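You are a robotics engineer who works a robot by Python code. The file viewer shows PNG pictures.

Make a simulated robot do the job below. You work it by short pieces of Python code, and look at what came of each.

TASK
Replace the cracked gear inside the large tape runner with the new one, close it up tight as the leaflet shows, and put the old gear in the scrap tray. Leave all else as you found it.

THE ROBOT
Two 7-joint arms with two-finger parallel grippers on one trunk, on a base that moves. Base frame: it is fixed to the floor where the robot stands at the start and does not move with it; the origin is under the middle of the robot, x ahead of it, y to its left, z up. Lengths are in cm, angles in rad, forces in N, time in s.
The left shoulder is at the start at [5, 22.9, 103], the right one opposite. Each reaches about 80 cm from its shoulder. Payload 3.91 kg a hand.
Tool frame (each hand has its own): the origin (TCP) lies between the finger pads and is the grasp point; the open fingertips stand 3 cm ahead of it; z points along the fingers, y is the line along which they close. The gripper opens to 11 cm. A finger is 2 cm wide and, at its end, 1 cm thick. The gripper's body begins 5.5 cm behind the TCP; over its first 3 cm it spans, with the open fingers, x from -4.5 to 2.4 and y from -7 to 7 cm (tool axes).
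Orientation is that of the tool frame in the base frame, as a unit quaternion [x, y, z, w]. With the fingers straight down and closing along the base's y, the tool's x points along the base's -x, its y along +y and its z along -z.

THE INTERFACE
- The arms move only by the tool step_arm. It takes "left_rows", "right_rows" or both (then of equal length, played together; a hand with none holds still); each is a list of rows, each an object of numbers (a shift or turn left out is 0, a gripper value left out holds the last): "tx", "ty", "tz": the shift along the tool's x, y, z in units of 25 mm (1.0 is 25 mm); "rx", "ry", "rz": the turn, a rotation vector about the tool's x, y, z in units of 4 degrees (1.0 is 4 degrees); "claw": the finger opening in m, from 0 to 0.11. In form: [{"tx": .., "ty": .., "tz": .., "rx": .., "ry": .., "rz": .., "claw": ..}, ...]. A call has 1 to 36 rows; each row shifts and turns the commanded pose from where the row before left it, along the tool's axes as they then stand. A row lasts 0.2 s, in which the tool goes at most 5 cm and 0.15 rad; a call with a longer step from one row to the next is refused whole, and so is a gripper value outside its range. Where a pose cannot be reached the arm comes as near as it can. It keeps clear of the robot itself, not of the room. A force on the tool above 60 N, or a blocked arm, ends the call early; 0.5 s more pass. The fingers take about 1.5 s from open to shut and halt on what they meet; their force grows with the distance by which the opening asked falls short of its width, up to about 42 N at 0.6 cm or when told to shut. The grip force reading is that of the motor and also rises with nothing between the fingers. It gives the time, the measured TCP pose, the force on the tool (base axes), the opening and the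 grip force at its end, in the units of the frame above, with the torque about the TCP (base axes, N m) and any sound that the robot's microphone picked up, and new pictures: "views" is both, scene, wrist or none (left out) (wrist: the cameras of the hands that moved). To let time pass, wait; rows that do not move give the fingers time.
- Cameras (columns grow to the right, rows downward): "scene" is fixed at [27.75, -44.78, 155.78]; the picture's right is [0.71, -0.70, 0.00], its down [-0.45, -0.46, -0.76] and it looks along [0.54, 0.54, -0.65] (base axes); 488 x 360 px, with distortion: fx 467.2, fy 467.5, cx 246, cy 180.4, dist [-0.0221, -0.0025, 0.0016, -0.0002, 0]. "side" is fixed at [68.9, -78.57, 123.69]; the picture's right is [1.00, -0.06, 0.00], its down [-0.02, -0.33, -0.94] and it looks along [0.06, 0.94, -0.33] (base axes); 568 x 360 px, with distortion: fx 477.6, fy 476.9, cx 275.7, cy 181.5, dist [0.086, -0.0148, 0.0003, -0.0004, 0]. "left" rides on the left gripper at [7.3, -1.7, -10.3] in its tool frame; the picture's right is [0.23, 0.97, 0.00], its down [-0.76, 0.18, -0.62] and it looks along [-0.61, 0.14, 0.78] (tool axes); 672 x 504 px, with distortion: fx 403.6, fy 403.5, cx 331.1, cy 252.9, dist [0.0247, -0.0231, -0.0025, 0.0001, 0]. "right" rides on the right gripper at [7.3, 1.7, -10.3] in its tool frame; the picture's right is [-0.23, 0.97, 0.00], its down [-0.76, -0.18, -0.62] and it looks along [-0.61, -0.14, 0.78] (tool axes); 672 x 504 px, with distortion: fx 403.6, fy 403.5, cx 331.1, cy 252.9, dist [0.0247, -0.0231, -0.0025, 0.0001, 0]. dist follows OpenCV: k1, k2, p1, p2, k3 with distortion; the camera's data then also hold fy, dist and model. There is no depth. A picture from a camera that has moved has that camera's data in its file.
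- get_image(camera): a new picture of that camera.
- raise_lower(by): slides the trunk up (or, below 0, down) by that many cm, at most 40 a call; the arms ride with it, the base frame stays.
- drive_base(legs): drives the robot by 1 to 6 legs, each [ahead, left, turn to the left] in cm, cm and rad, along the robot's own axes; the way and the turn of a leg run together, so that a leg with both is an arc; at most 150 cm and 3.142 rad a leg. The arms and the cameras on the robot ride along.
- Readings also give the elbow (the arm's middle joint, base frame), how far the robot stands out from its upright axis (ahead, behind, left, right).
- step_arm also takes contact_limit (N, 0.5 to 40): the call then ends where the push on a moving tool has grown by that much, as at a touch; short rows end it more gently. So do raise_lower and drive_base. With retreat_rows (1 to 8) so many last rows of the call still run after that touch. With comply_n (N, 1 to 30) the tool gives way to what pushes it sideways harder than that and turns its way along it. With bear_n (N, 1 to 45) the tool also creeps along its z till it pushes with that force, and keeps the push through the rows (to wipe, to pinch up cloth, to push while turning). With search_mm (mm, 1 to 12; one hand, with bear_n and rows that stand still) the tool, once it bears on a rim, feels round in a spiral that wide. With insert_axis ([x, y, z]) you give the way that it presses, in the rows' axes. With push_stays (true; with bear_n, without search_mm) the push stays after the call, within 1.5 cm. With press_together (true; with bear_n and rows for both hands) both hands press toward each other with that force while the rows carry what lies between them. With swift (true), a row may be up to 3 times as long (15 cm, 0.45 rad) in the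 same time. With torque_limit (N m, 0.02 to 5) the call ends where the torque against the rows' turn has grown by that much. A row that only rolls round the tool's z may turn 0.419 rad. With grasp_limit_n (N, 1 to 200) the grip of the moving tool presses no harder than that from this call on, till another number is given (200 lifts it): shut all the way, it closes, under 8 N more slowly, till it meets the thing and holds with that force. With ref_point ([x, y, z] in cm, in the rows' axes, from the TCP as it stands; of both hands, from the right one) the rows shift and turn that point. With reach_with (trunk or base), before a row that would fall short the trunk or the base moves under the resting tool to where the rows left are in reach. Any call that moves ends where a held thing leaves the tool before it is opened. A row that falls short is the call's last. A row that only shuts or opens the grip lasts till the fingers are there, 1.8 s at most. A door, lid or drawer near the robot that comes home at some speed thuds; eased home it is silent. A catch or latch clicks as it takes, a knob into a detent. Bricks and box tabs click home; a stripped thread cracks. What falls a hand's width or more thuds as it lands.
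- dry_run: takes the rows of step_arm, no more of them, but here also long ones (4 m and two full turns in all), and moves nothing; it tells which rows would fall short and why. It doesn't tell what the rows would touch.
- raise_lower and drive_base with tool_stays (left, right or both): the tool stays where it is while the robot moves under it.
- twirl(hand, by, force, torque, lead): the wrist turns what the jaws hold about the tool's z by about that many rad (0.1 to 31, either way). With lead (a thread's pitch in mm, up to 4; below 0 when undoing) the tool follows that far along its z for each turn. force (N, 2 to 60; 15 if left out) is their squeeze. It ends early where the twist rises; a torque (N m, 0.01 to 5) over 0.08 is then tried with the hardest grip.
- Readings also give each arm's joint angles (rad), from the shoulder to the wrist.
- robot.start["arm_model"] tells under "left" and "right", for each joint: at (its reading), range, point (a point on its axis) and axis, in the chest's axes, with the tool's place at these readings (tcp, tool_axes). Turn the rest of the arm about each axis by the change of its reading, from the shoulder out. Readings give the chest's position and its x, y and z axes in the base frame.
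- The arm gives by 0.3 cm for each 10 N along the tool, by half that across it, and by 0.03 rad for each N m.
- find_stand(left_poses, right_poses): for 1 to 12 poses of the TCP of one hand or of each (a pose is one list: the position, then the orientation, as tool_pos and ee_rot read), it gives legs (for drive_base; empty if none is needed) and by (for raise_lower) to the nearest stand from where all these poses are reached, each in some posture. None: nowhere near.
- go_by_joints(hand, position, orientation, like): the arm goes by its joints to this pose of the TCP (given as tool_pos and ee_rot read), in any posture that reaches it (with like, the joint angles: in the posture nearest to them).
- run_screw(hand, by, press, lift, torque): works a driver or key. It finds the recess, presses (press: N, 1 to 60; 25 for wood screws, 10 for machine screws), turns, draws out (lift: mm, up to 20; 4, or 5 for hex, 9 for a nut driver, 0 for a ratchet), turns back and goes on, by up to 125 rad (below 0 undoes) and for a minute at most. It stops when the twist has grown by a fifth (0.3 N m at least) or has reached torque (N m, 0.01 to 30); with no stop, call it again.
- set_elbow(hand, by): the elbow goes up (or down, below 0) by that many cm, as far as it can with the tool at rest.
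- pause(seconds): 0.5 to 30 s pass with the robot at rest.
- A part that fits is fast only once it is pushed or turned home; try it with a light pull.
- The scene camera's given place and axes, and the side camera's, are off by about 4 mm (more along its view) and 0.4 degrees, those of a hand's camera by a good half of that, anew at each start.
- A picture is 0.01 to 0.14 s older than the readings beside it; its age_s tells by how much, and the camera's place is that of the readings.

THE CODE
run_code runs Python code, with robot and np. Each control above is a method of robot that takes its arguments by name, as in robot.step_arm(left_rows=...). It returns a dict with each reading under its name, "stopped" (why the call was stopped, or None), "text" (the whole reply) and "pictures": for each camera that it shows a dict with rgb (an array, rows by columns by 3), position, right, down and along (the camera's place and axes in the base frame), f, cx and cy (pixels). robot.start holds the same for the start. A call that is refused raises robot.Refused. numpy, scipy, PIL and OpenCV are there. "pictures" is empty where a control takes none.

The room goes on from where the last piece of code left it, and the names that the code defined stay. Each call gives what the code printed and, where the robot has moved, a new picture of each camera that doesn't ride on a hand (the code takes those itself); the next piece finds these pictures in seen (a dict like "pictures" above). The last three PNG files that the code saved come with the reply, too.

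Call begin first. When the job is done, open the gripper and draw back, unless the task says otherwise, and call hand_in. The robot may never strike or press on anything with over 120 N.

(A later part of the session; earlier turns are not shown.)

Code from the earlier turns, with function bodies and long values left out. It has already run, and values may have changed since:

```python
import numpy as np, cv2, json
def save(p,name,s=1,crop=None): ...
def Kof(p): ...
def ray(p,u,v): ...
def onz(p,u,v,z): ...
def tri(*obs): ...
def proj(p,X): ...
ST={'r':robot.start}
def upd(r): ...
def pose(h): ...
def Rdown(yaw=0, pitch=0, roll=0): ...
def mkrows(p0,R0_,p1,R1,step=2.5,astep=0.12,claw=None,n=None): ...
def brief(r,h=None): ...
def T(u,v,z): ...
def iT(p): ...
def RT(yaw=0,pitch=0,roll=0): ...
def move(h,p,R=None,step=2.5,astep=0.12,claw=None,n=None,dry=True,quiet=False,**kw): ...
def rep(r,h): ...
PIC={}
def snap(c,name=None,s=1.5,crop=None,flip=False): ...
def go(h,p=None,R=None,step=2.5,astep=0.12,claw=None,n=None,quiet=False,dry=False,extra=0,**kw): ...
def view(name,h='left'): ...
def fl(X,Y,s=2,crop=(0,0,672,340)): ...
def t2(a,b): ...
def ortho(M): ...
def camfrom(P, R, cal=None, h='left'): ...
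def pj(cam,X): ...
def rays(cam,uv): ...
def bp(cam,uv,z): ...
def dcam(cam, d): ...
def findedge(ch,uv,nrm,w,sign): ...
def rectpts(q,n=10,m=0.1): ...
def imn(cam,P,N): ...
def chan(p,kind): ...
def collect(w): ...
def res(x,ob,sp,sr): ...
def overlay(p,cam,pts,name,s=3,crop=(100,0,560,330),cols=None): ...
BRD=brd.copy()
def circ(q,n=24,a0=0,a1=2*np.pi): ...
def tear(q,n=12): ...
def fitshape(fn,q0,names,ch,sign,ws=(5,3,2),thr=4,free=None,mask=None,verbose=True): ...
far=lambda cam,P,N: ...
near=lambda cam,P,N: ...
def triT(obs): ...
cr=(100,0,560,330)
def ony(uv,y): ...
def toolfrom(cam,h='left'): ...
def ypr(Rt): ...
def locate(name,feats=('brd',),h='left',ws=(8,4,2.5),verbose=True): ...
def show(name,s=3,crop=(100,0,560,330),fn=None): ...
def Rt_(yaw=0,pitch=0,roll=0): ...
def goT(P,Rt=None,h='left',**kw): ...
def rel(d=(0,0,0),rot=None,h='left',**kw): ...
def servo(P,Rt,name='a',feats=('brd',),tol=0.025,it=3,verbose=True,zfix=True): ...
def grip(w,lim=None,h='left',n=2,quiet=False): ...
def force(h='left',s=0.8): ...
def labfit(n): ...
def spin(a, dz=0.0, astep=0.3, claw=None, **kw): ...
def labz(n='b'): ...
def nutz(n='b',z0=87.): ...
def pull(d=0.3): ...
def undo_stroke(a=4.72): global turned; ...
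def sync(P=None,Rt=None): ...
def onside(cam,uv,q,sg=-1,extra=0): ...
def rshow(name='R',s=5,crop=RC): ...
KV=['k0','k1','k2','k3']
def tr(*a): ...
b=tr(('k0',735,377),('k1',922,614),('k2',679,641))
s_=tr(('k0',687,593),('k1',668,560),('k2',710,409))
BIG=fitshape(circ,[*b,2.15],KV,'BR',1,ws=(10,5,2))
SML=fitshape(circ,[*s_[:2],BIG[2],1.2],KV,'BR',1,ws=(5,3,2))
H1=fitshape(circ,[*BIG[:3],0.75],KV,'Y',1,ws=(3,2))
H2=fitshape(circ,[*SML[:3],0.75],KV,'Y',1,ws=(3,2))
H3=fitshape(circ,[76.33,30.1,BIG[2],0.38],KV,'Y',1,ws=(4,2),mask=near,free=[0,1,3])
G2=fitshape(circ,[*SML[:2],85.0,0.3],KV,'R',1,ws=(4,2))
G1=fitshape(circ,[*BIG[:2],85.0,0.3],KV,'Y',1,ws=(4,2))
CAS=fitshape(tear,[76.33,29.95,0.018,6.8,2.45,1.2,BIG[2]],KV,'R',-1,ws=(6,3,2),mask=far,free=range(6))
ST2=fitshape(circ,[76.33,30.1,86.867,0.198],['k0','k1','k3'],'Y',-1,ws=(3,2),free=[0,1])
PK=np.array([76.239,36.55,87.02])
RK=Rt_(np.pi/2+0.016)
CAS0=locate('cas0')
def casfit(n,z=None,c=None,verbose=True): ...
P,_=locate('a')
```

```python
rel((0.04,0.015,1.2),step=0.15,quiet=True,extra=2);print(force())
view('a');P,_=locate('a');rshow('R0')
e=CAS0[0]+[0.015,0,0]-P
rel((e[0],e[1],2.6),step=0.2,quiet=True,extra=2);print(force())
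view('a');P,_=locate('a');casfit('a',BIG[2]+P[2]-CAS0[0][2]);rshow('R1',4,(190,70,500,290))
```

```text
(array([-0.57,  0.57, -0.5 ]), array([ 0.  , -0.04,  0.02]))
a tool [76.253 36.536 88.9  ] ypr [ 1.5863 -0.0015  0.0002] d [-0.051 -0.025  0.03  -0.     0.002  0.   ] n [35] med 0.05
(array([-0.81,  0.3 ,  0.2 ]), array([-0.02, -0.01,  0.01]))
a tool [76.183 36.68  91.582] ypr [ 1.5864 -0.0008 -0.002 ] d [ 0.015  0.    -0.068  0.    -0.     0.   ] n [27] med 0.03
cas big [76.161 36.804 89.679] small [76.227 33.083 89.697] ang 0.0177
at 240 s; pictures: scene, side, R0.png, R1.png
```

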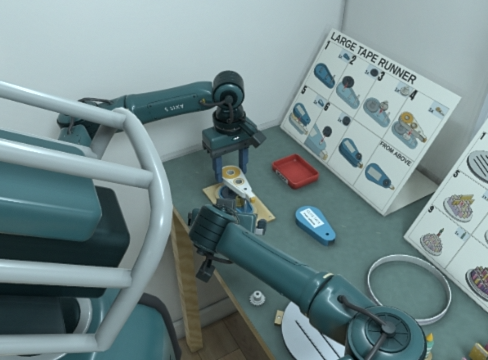

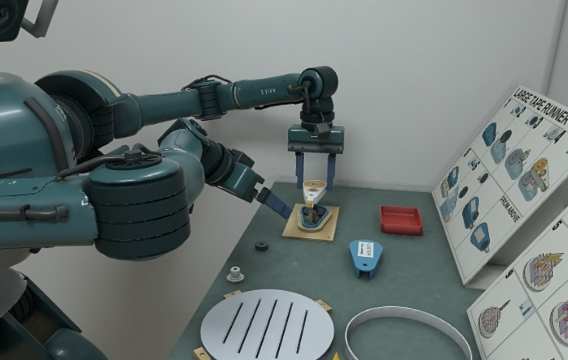

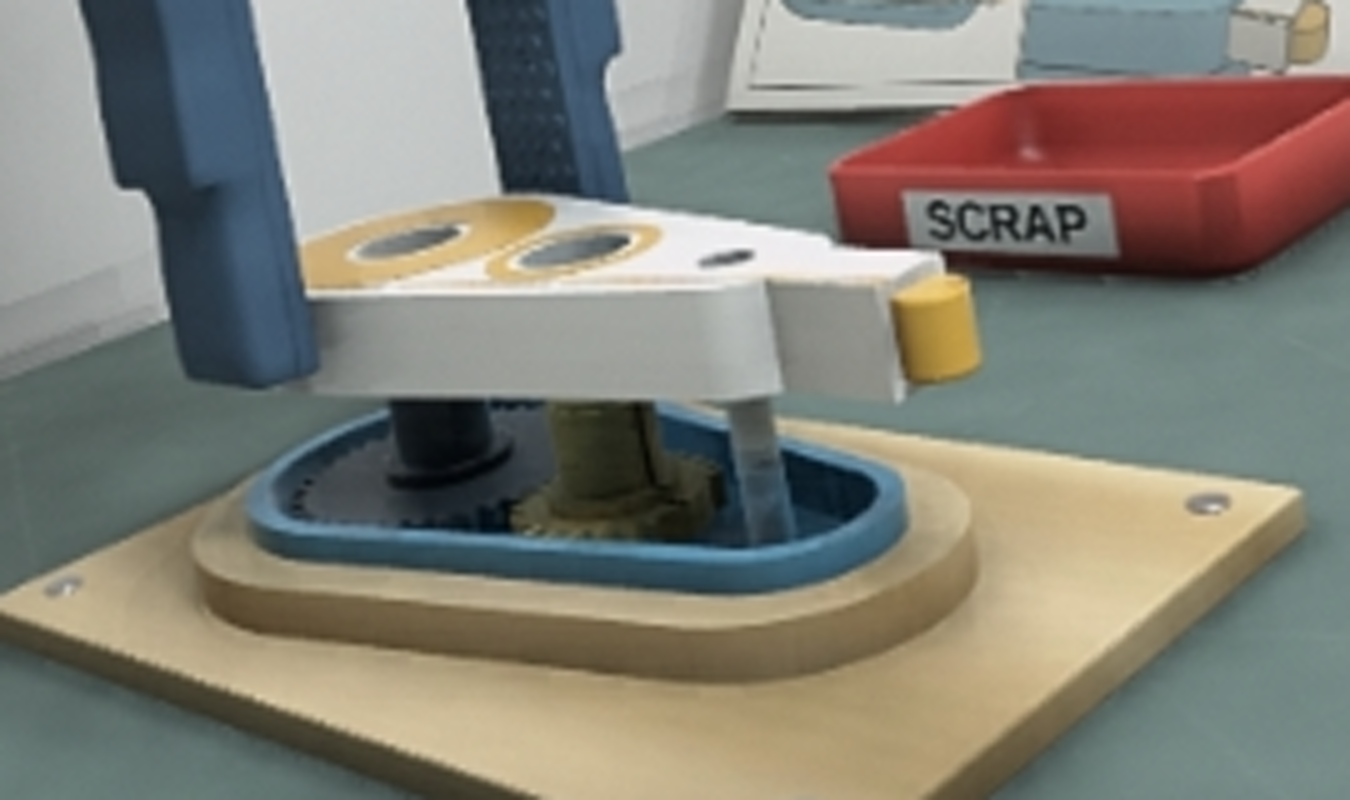

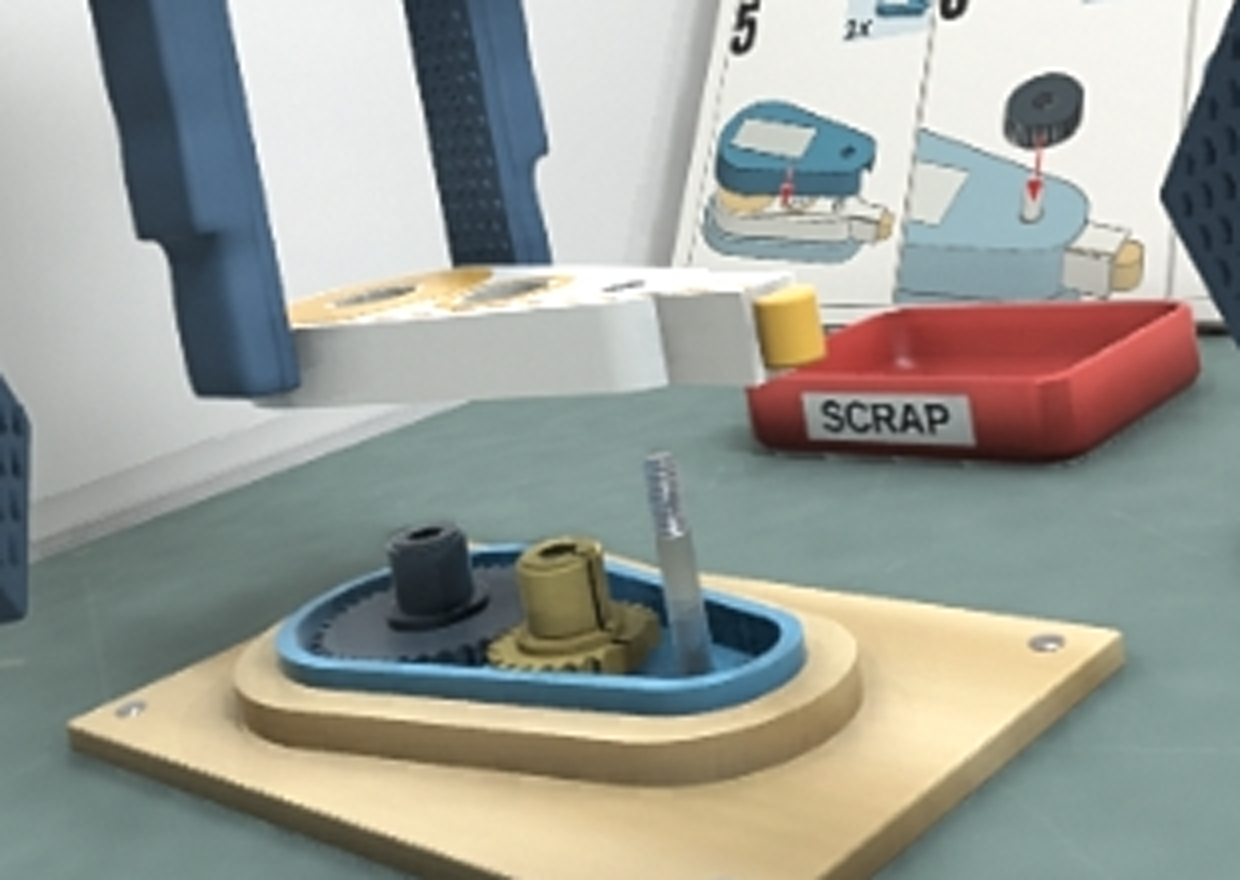

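```python
RAWAY=([60,-16,100],Rt_(np.radians(30),0.5))
goT([64,5,97],Rt_(np.radians(40),0.6),h='right',dry=True,quiet=True)
goT(*RAWAY,h='right',dry=True)
rel((0,0,1.5),quiet=True)
goT([77.5,20.5,93],Rt_(np.pi/2),dry=True,step=1.5)
goT([77.5,20.5,85.8],step=1,dry=True,quiet=True)
r=goT([77.5,20.5,84.9],step=0.1,contact_limit=2.5)
print(force())
view('casP');show('casP')
```

```text
dry: right hand would fall short: row 8, 9 (row 8: joint 4 at its end (1 is at the shoulder); short by 1.3 cm and 0.017 rad; the last pose is in reach with the trunk moved by -5.0 cm; with reach_with the robot looks for a place from which the rows are in reach)
Traceback (most recent call last):
  File "code34", line 4, in <module>
    goT(*RAWAY,h='right',dry=True)
    ~~~^^^^^^^^^^^^^^^^^^^^^^^^^^^
  File "code15", line 5, in goT
    return go(h,T(*P),None if Rt is None else RB.inv()*Rt,**kw)
  File "code9", line 14, in go
    print('dry:',d['text'][:600]); raise RuntimeError('not in reach')
                                   ^^^^^^^^^^^^^^^^^^^^^^^^^^^^^^^^^^
RuntimeError: not in reach
at 242 s; pictures: scene, side
```

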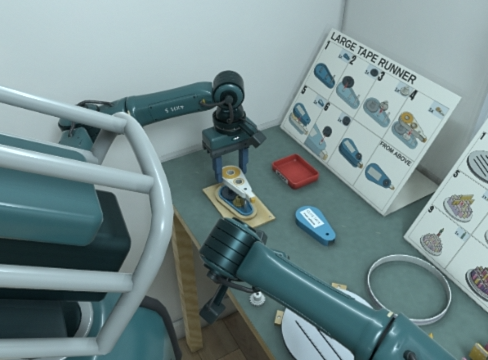

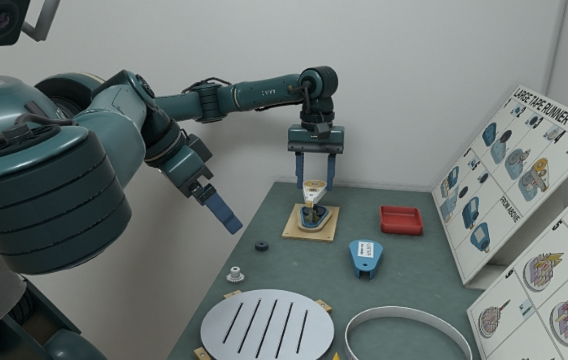

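```python
RAWAY=([68,-16,100],Rt_(np.radians(25),0.3))
goT(*RAWAY,h='right',dry=True)
rel((0,0,1.5),quiet=True)
goT([77.5,20.5,93],Rt_(np.pi/2),dry=True,step=1.5)
goT([77.5,20.5,85.8],step=1,dry=True,quiet=True)
r=goT([77.5,20.5,84.9],step=0.1,contact_limit=2.5)
print(force())
view('casP');show('casP')
```

```text
right uvz [ 68.3  -15.94 100.15] ypr [0.436 0.299 0.004] F [-0.12 -0.34  0.1 ] T [0.0, 0.01, -0.01] w 11.0 g 0.1 elb [ 57.34 -46.7  109.58] {'t': 244.3, "right joints allow a turn about the tool's z of": [5.236, -0.698]}
left uvz [77.32 20.54 92.94] ypr [ 1.569  0.002 -0.001] F [-0.12  0.07 -0.1 ] T [0.02, -0.01, 0.03] w 5.05 g 10.2 elb [ 58.01  42.27 104.44] {'t': 247.4, "left joints allow a turn about the tool's z of": [2.269, -3.665]}
left uvz [77.47 20.36 85.42] ypr [ 1.569  0.    -0.003] F [-0.49 -0.86 -0.2 ] T [-0.02, 0.02, 0.01] w 5.05 g 9.7 elb [ 57.32  42.37 100.65] {'stopped': "stopped in row 7 (left hand): the force on the tool changed by as much as was asked; the commanded pose now lies on the row's line, as far along as the tool got", 't': 251.3, "left joints allow a turn about the tool's z of": [2.269, -3.665], 'stopped in row 7 (left hand)': "the force on the tool changed by as much as was asked; the commanded pose now lies on the row's line, as far along as the tool got"}
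(array([-0.11, -0.75, -0.1 ]), array([ 0.01, -0.02,  0.01]))
at 252 s; pictures: scene, side, casP.png
```

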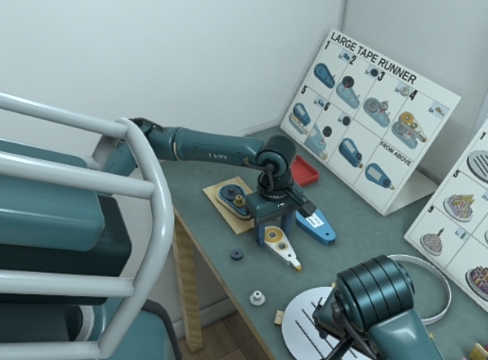

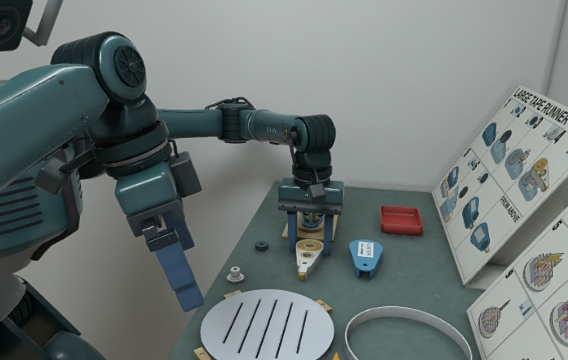

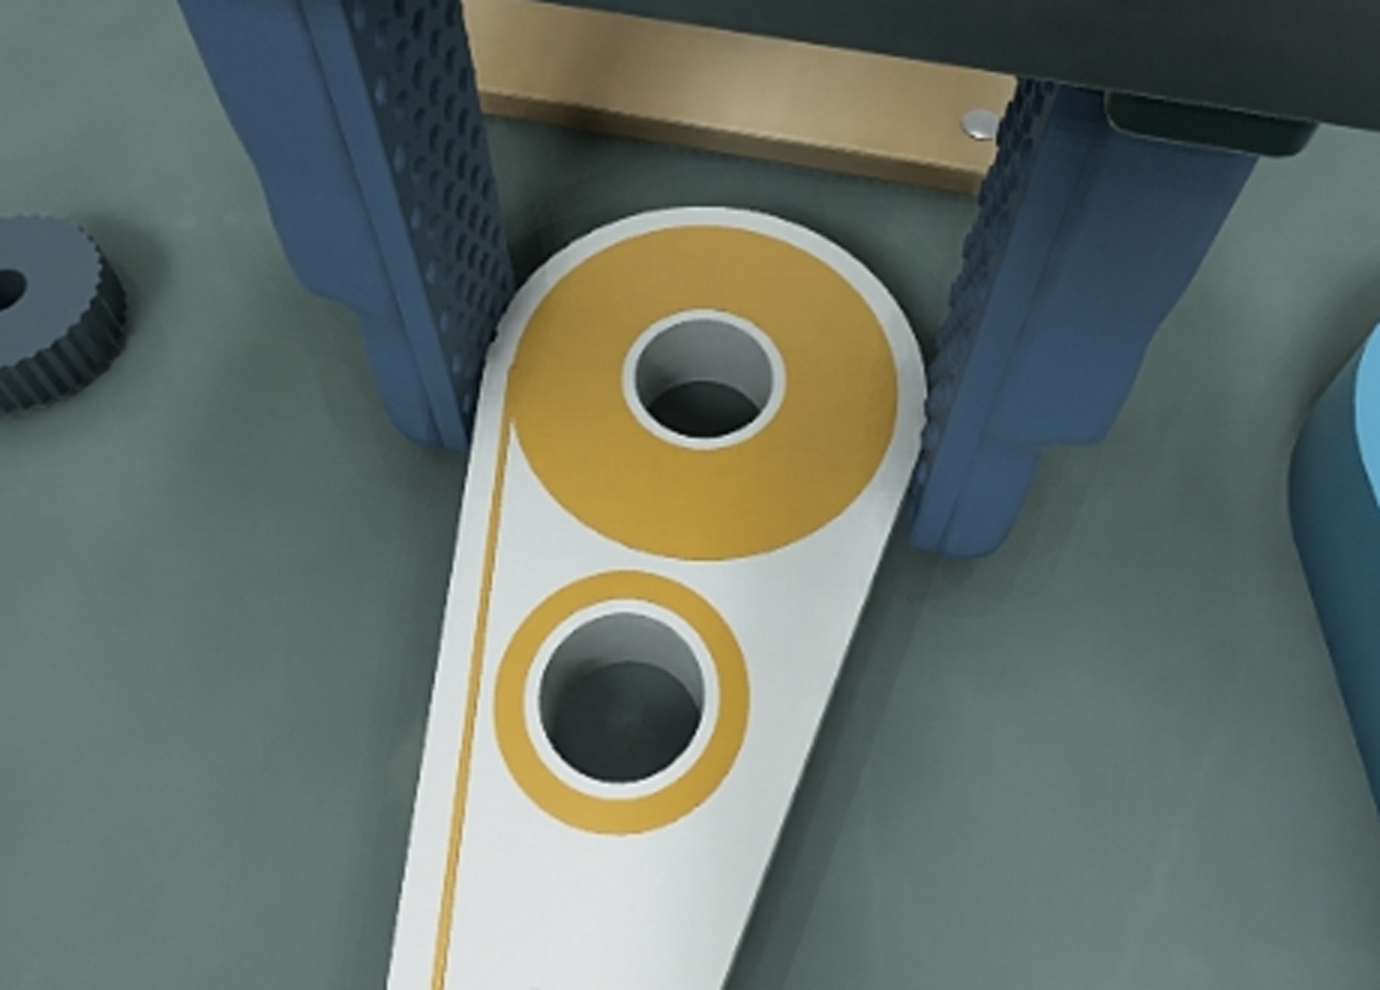

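```python
rel((0,0,-0.05),quiet=True)
grip(0.066);CASPARK=pose('left')
view('casP2')
rel((0,0,7),step=1.5,quiet=True)
goT([76.25,34.0,91],Rt_(np.pi/2),claw=0.09,quiet=True,dry=True);view('g0');locate('g0');show('g0',5,(190,0,470,220))
goT([76.25,34.0,91],Rt_(np.pi),quiet=True,dry=True);view('g1');locate('g1');show('g1',5,(190,30,500,230))
goT([76.25,34,91],Rt_(np.pi/4),quiet=True,dry=True)
goT([76.25,34,91],Rt_(0),quiet=True,dry=True);view('g2');locate('g2');show('g2',5,(190,30,500,230))
print(ST['r']['chest position'],iT(ST['r']['left_elbow']))
```

```text
left uvz [77.47 20.36 85.42] ypr [ 1.569  0.    -0.003] F [-0.35 -0.61  0.1 ] T [0.0, -0.01, -0.01] w 6.56 g 0.1 elb [ 57.32  42.37 100.65] {'t': 253.4, "left joints allow a turn about the tool's z of": [2.269, -3.665]}
g0 tool [76.094 34.085 90.891] ypr [ 1.5684  0.0003 -0.0026] d [-0.027  0.047 -0.039 -0.     0.     0.001] n [76] med 0.04
g1 tool [76.157 34.092 90.938] ypr [-3.1376  0.0003 -0.0014] d [ 0.03   0.001 -0.002 -0.001  0.    -0.001] n [78] med 0.05
g2 tool [76.124 34.089 90.916] ypr [ 0.0055  0.001  -0.0028] d [-0.092 -0.057 -0.044 -0.001  0.001  0.   ] n [82] med 0.05
[29.1, -10.4, 103.88] [ 50.55  47.66 102.68]
at 266 s; pictures: scene, side, g0.png, g1.png, g2.png
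```

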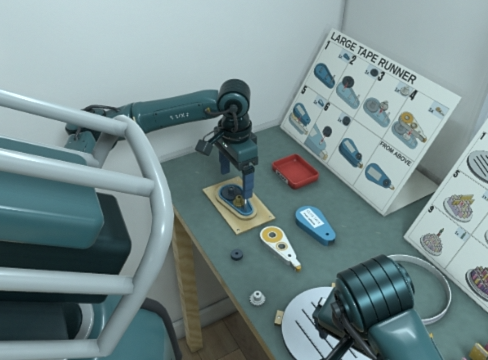

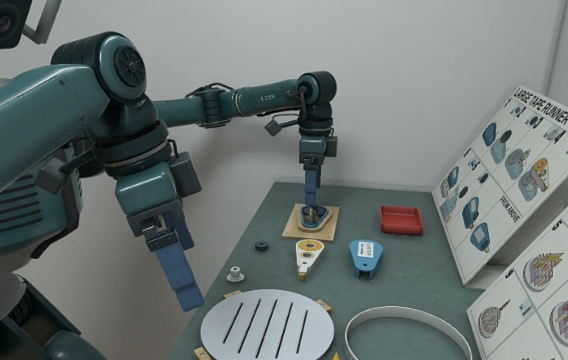

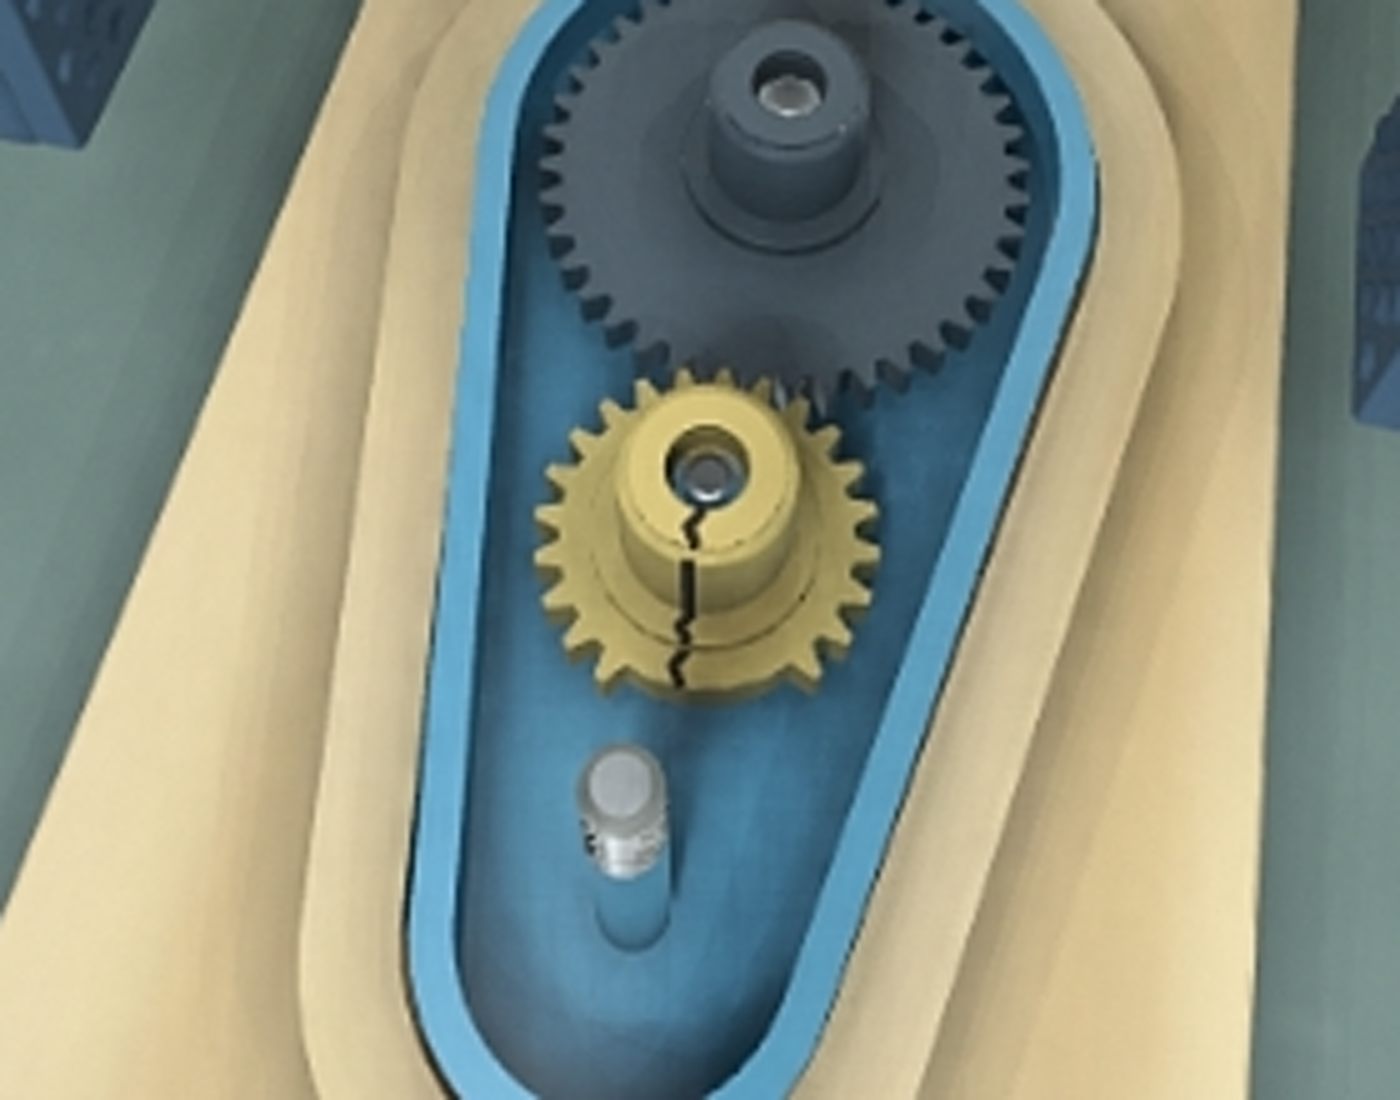

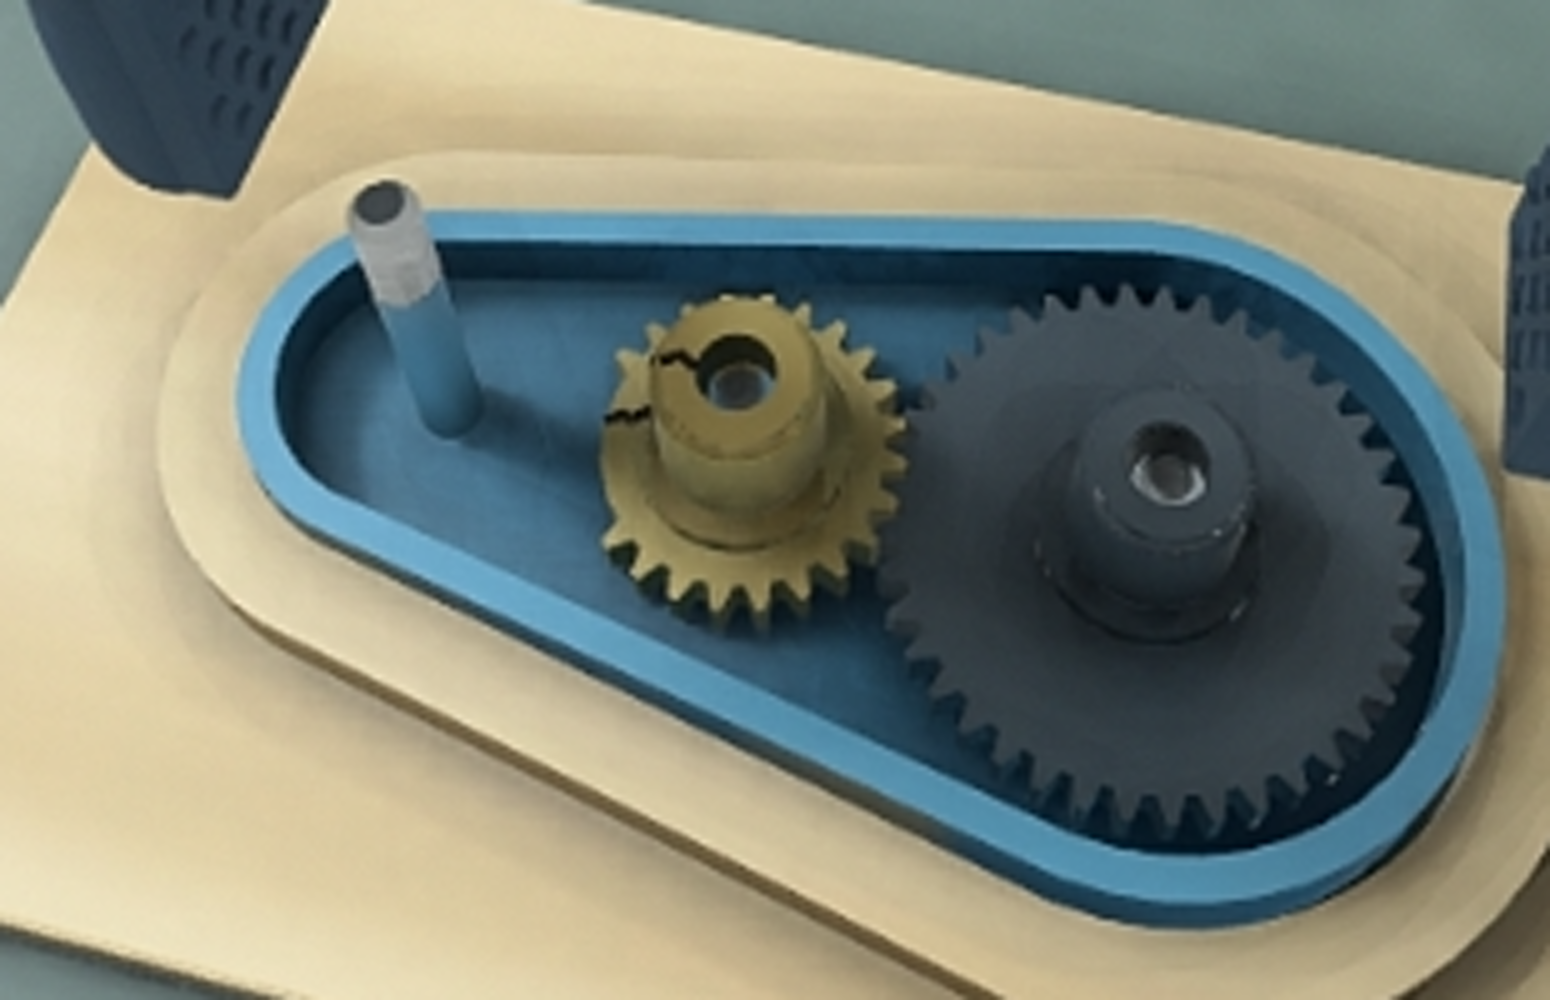

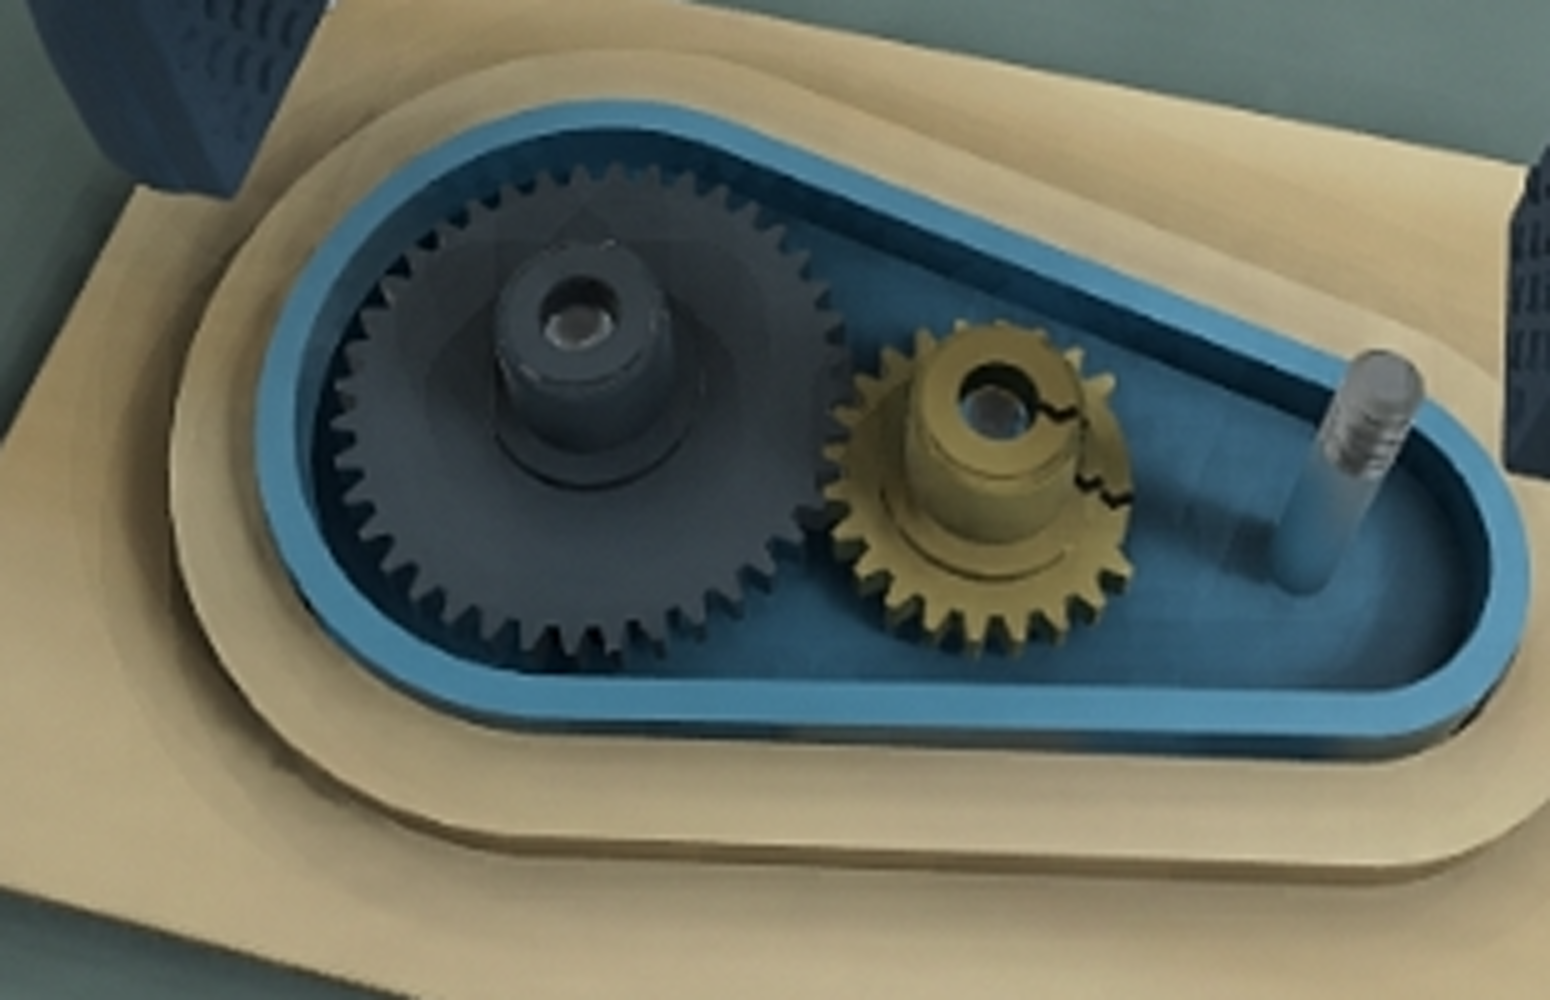

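```python
GV=['g0','g1','g2']
G2=fitshape(circ,G2,GV,'R',1,ws=(4,2));G1=fitshape(circ,G1,GV,'Y',1,ws=(4,2))
BASE=fitshape(tear,[76.34,29.91,0.018,6.83,2.96,1.61,83.7],GV,'BR',-1,ws=(6,3,2),mask=far)
BIN=fitshape(tear,[*BASE[:4],BASE[4]-0.3,BASE[5]-0.3,BASE[6]],GV,'B',1,ws=(4,2),free=[4,5])
c0=(190,0,470,220);c1=(190,30,500,230)
print(triT([(PIC['g0']['cam'],fl(707,474,5,c0)),(PIC['g1']['cam'],fl(738,383,5,c1)),(PIC['g2']['cam'],fl(995,408,5,c1))]))
print(triT([(PIC['g0']['cam'],fl(678,686,5,c0)),(PIC['g1']['cam'],fl(605,417,5,c1)),(PIC['g2']['cam'],fl(1131,499,5,c1))]))
PG=np.array([G2[0],G2[1],86.95]);RG=Rt_(np.pi/2)
goT([*PG[:2],91],RG,quiet=True,claw=0.026,dry=True,extra=2)
goT([*PG[:2],89.0],RG,quiet=True,step=1)
servo([*PG[:2],89.0],RG,it=2,tol=0.04)
rel((0,0,-2.0),step=0.4,contact_limit=4)
servo(PG,RG,it=2,tol=0.04)
grip(0,8);print(force())
view('og0');OG0=locate('og0');show('og0',5,(190,30,500,230))
```

```text
[76.271 32.966 85.043  0.346] n 72 med 0.09
[76.216 36.671 85.151  0.304] n 67 med 0.28
[76.328 29.903  0.016  6.82   3.019  1.672 83.711] n 110 med 0.05
[76.328 29.903  0.016  6.82   2.674  1.327 83.711] n 173 med 0.18
(array([76.279, 32.984, 84.85 ]), [0.01, 0.004, 0.007])
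(array([76.322, 31.674, 83.542]), [0.007, 0.005, 0.002])
servo 2 tool [76.213 32.933 89.103] ypr [ 1.5733 -0.0045 -0.0038] err [ 0.058  0.033 -0.103]
left uvz [76.1  32.95 87.14] ypr [ 1.573 -0.004 -0.005] F [0.02 0.32 0.2 ] T [-0.01, -0.01, 0.01] w 2.7 g 0.1 elb [ 50.55  47.71 100.92] {'t': 273.0, "left joints allow a turn about the tool's z of": [1.92, -4.014]}
servo 2 tool [76.342 33.508 86.951] ypr [1.5744 0.0015 0.0063] err [-0.071 -0.542 -0.001]
left uvz [76.29 33.08 86.86] ypr [ 1.573 -0.007  0.008] F [ 0.1   0.03 -0.1 ] T [0.0, -0.01, -0.02] w 1.43 g 11.3 elb [ 50.94  47.68 100.03] {'t': 275.9, "left joints allow a turn about the tool's z of": [1.92, -4.014]}
(array([0.5 , 0.45, 0.1 ]), array([ 0.01,  0.02, -0.01]))
og0 tool [76.336 33.088 86.895] ypr [ 1.573  -0.0053  0.0072] d [ 0.053  0.     0.035  0.001 -0.    -0.   ] n [41] med 0.04
at 277 s; pictures: scene, side, og0.png
```

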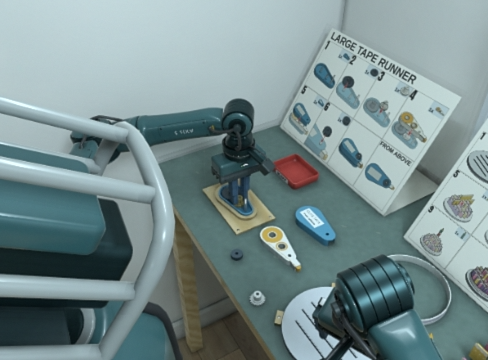

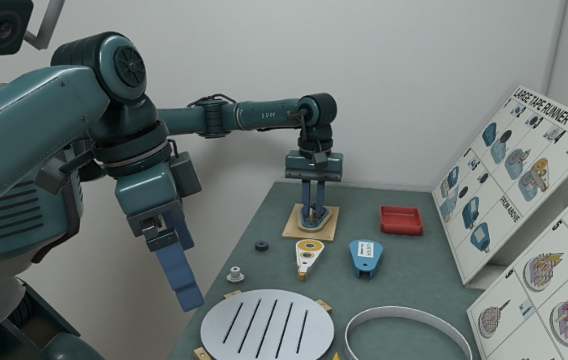

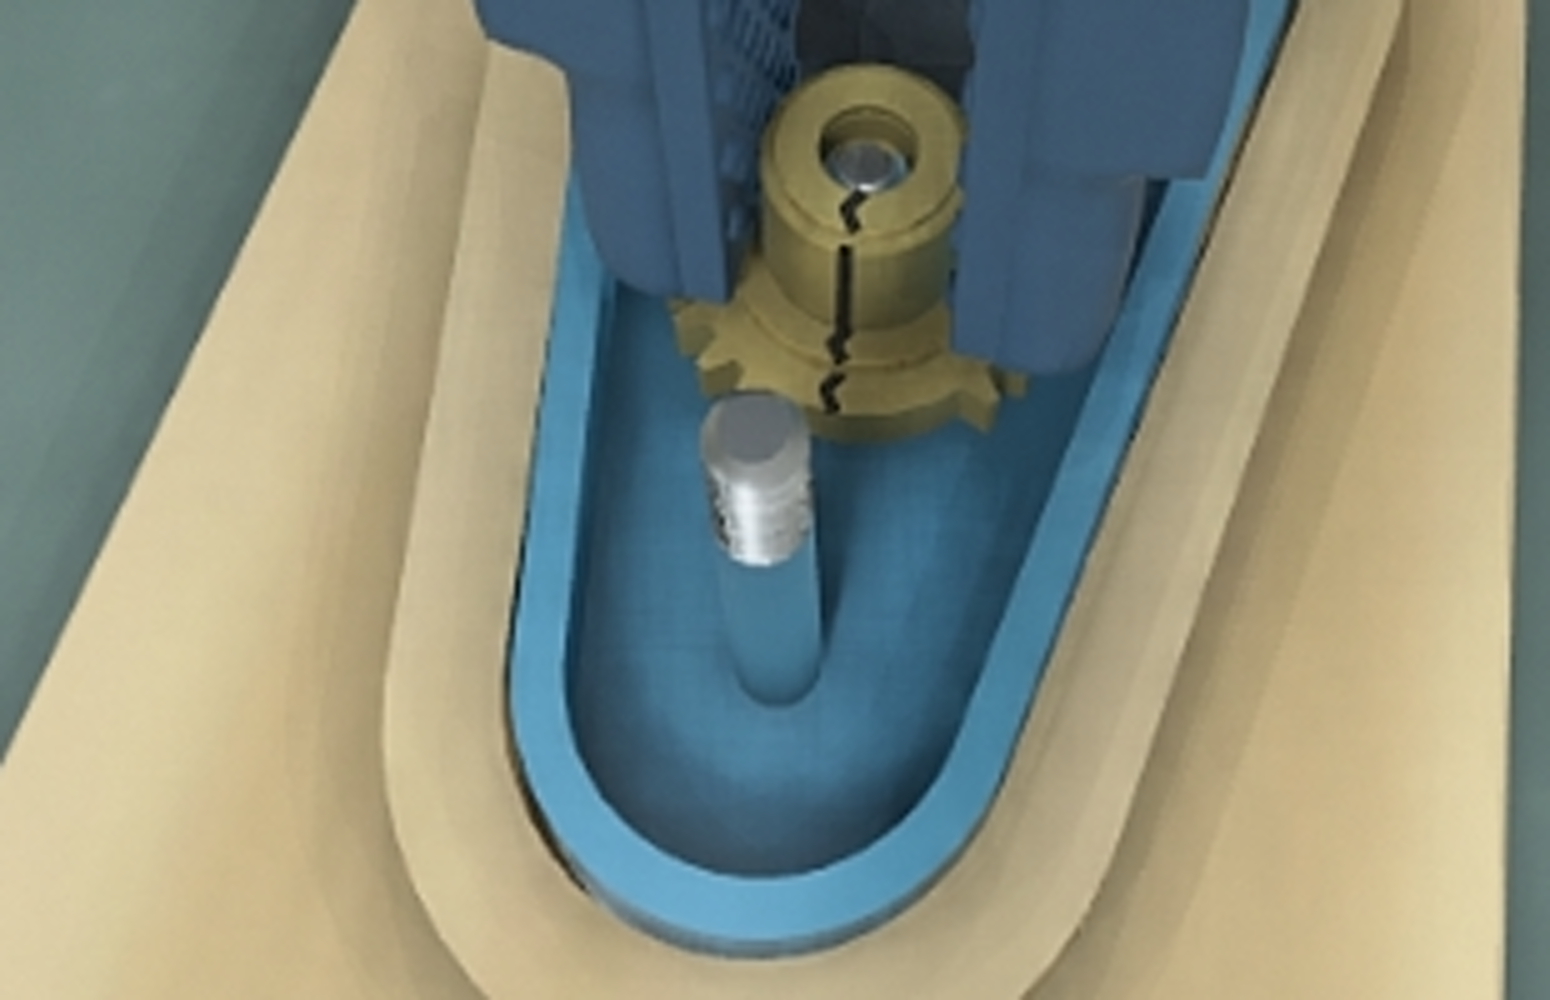

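```python
PIC['bad']=PIC['a']
overlay(PIC['bad'],PIC['bad']['cam'],[rectpts(BRD,30,0.04)[0]],'bad.png',2,(0,0,672,340))
rel((0,0,0.8),step=0.1,quiet=True,extra=2);print(force())
view('a');locate('a');show('a',5,(190,30,500,230))
rel((0,0,4.2),step=0.3,quiet=True,extra=2);print(force())
view('b');locate('b');show('b',5,(190,10,500,230))
```

```text
(array([ 1.44, -0.34,  0.4 ]), array([ 0.  ,  0.  , -0.04]))
a tool [76.347 33.062 87.693] ypr [ 1.5729 -0.0052  0.0065] d [ 0.039  0.03  -0.077  0.002 -0.001 -0.   ] n [54] med 0.05
(array([ 0.09, -1.11, -0.7 ]), array([0.01, 0.  , 0.03]))
b tool [76.35  33.056 91.955] ypr [ 1.5727 -0.0069  0.0079] d [-0.032 -0.047 -0.025 -0.     0.    -0.001] n [54] med 0.06
at 284 s; pictures: scene, side, bad.png, a.png, b.png
```

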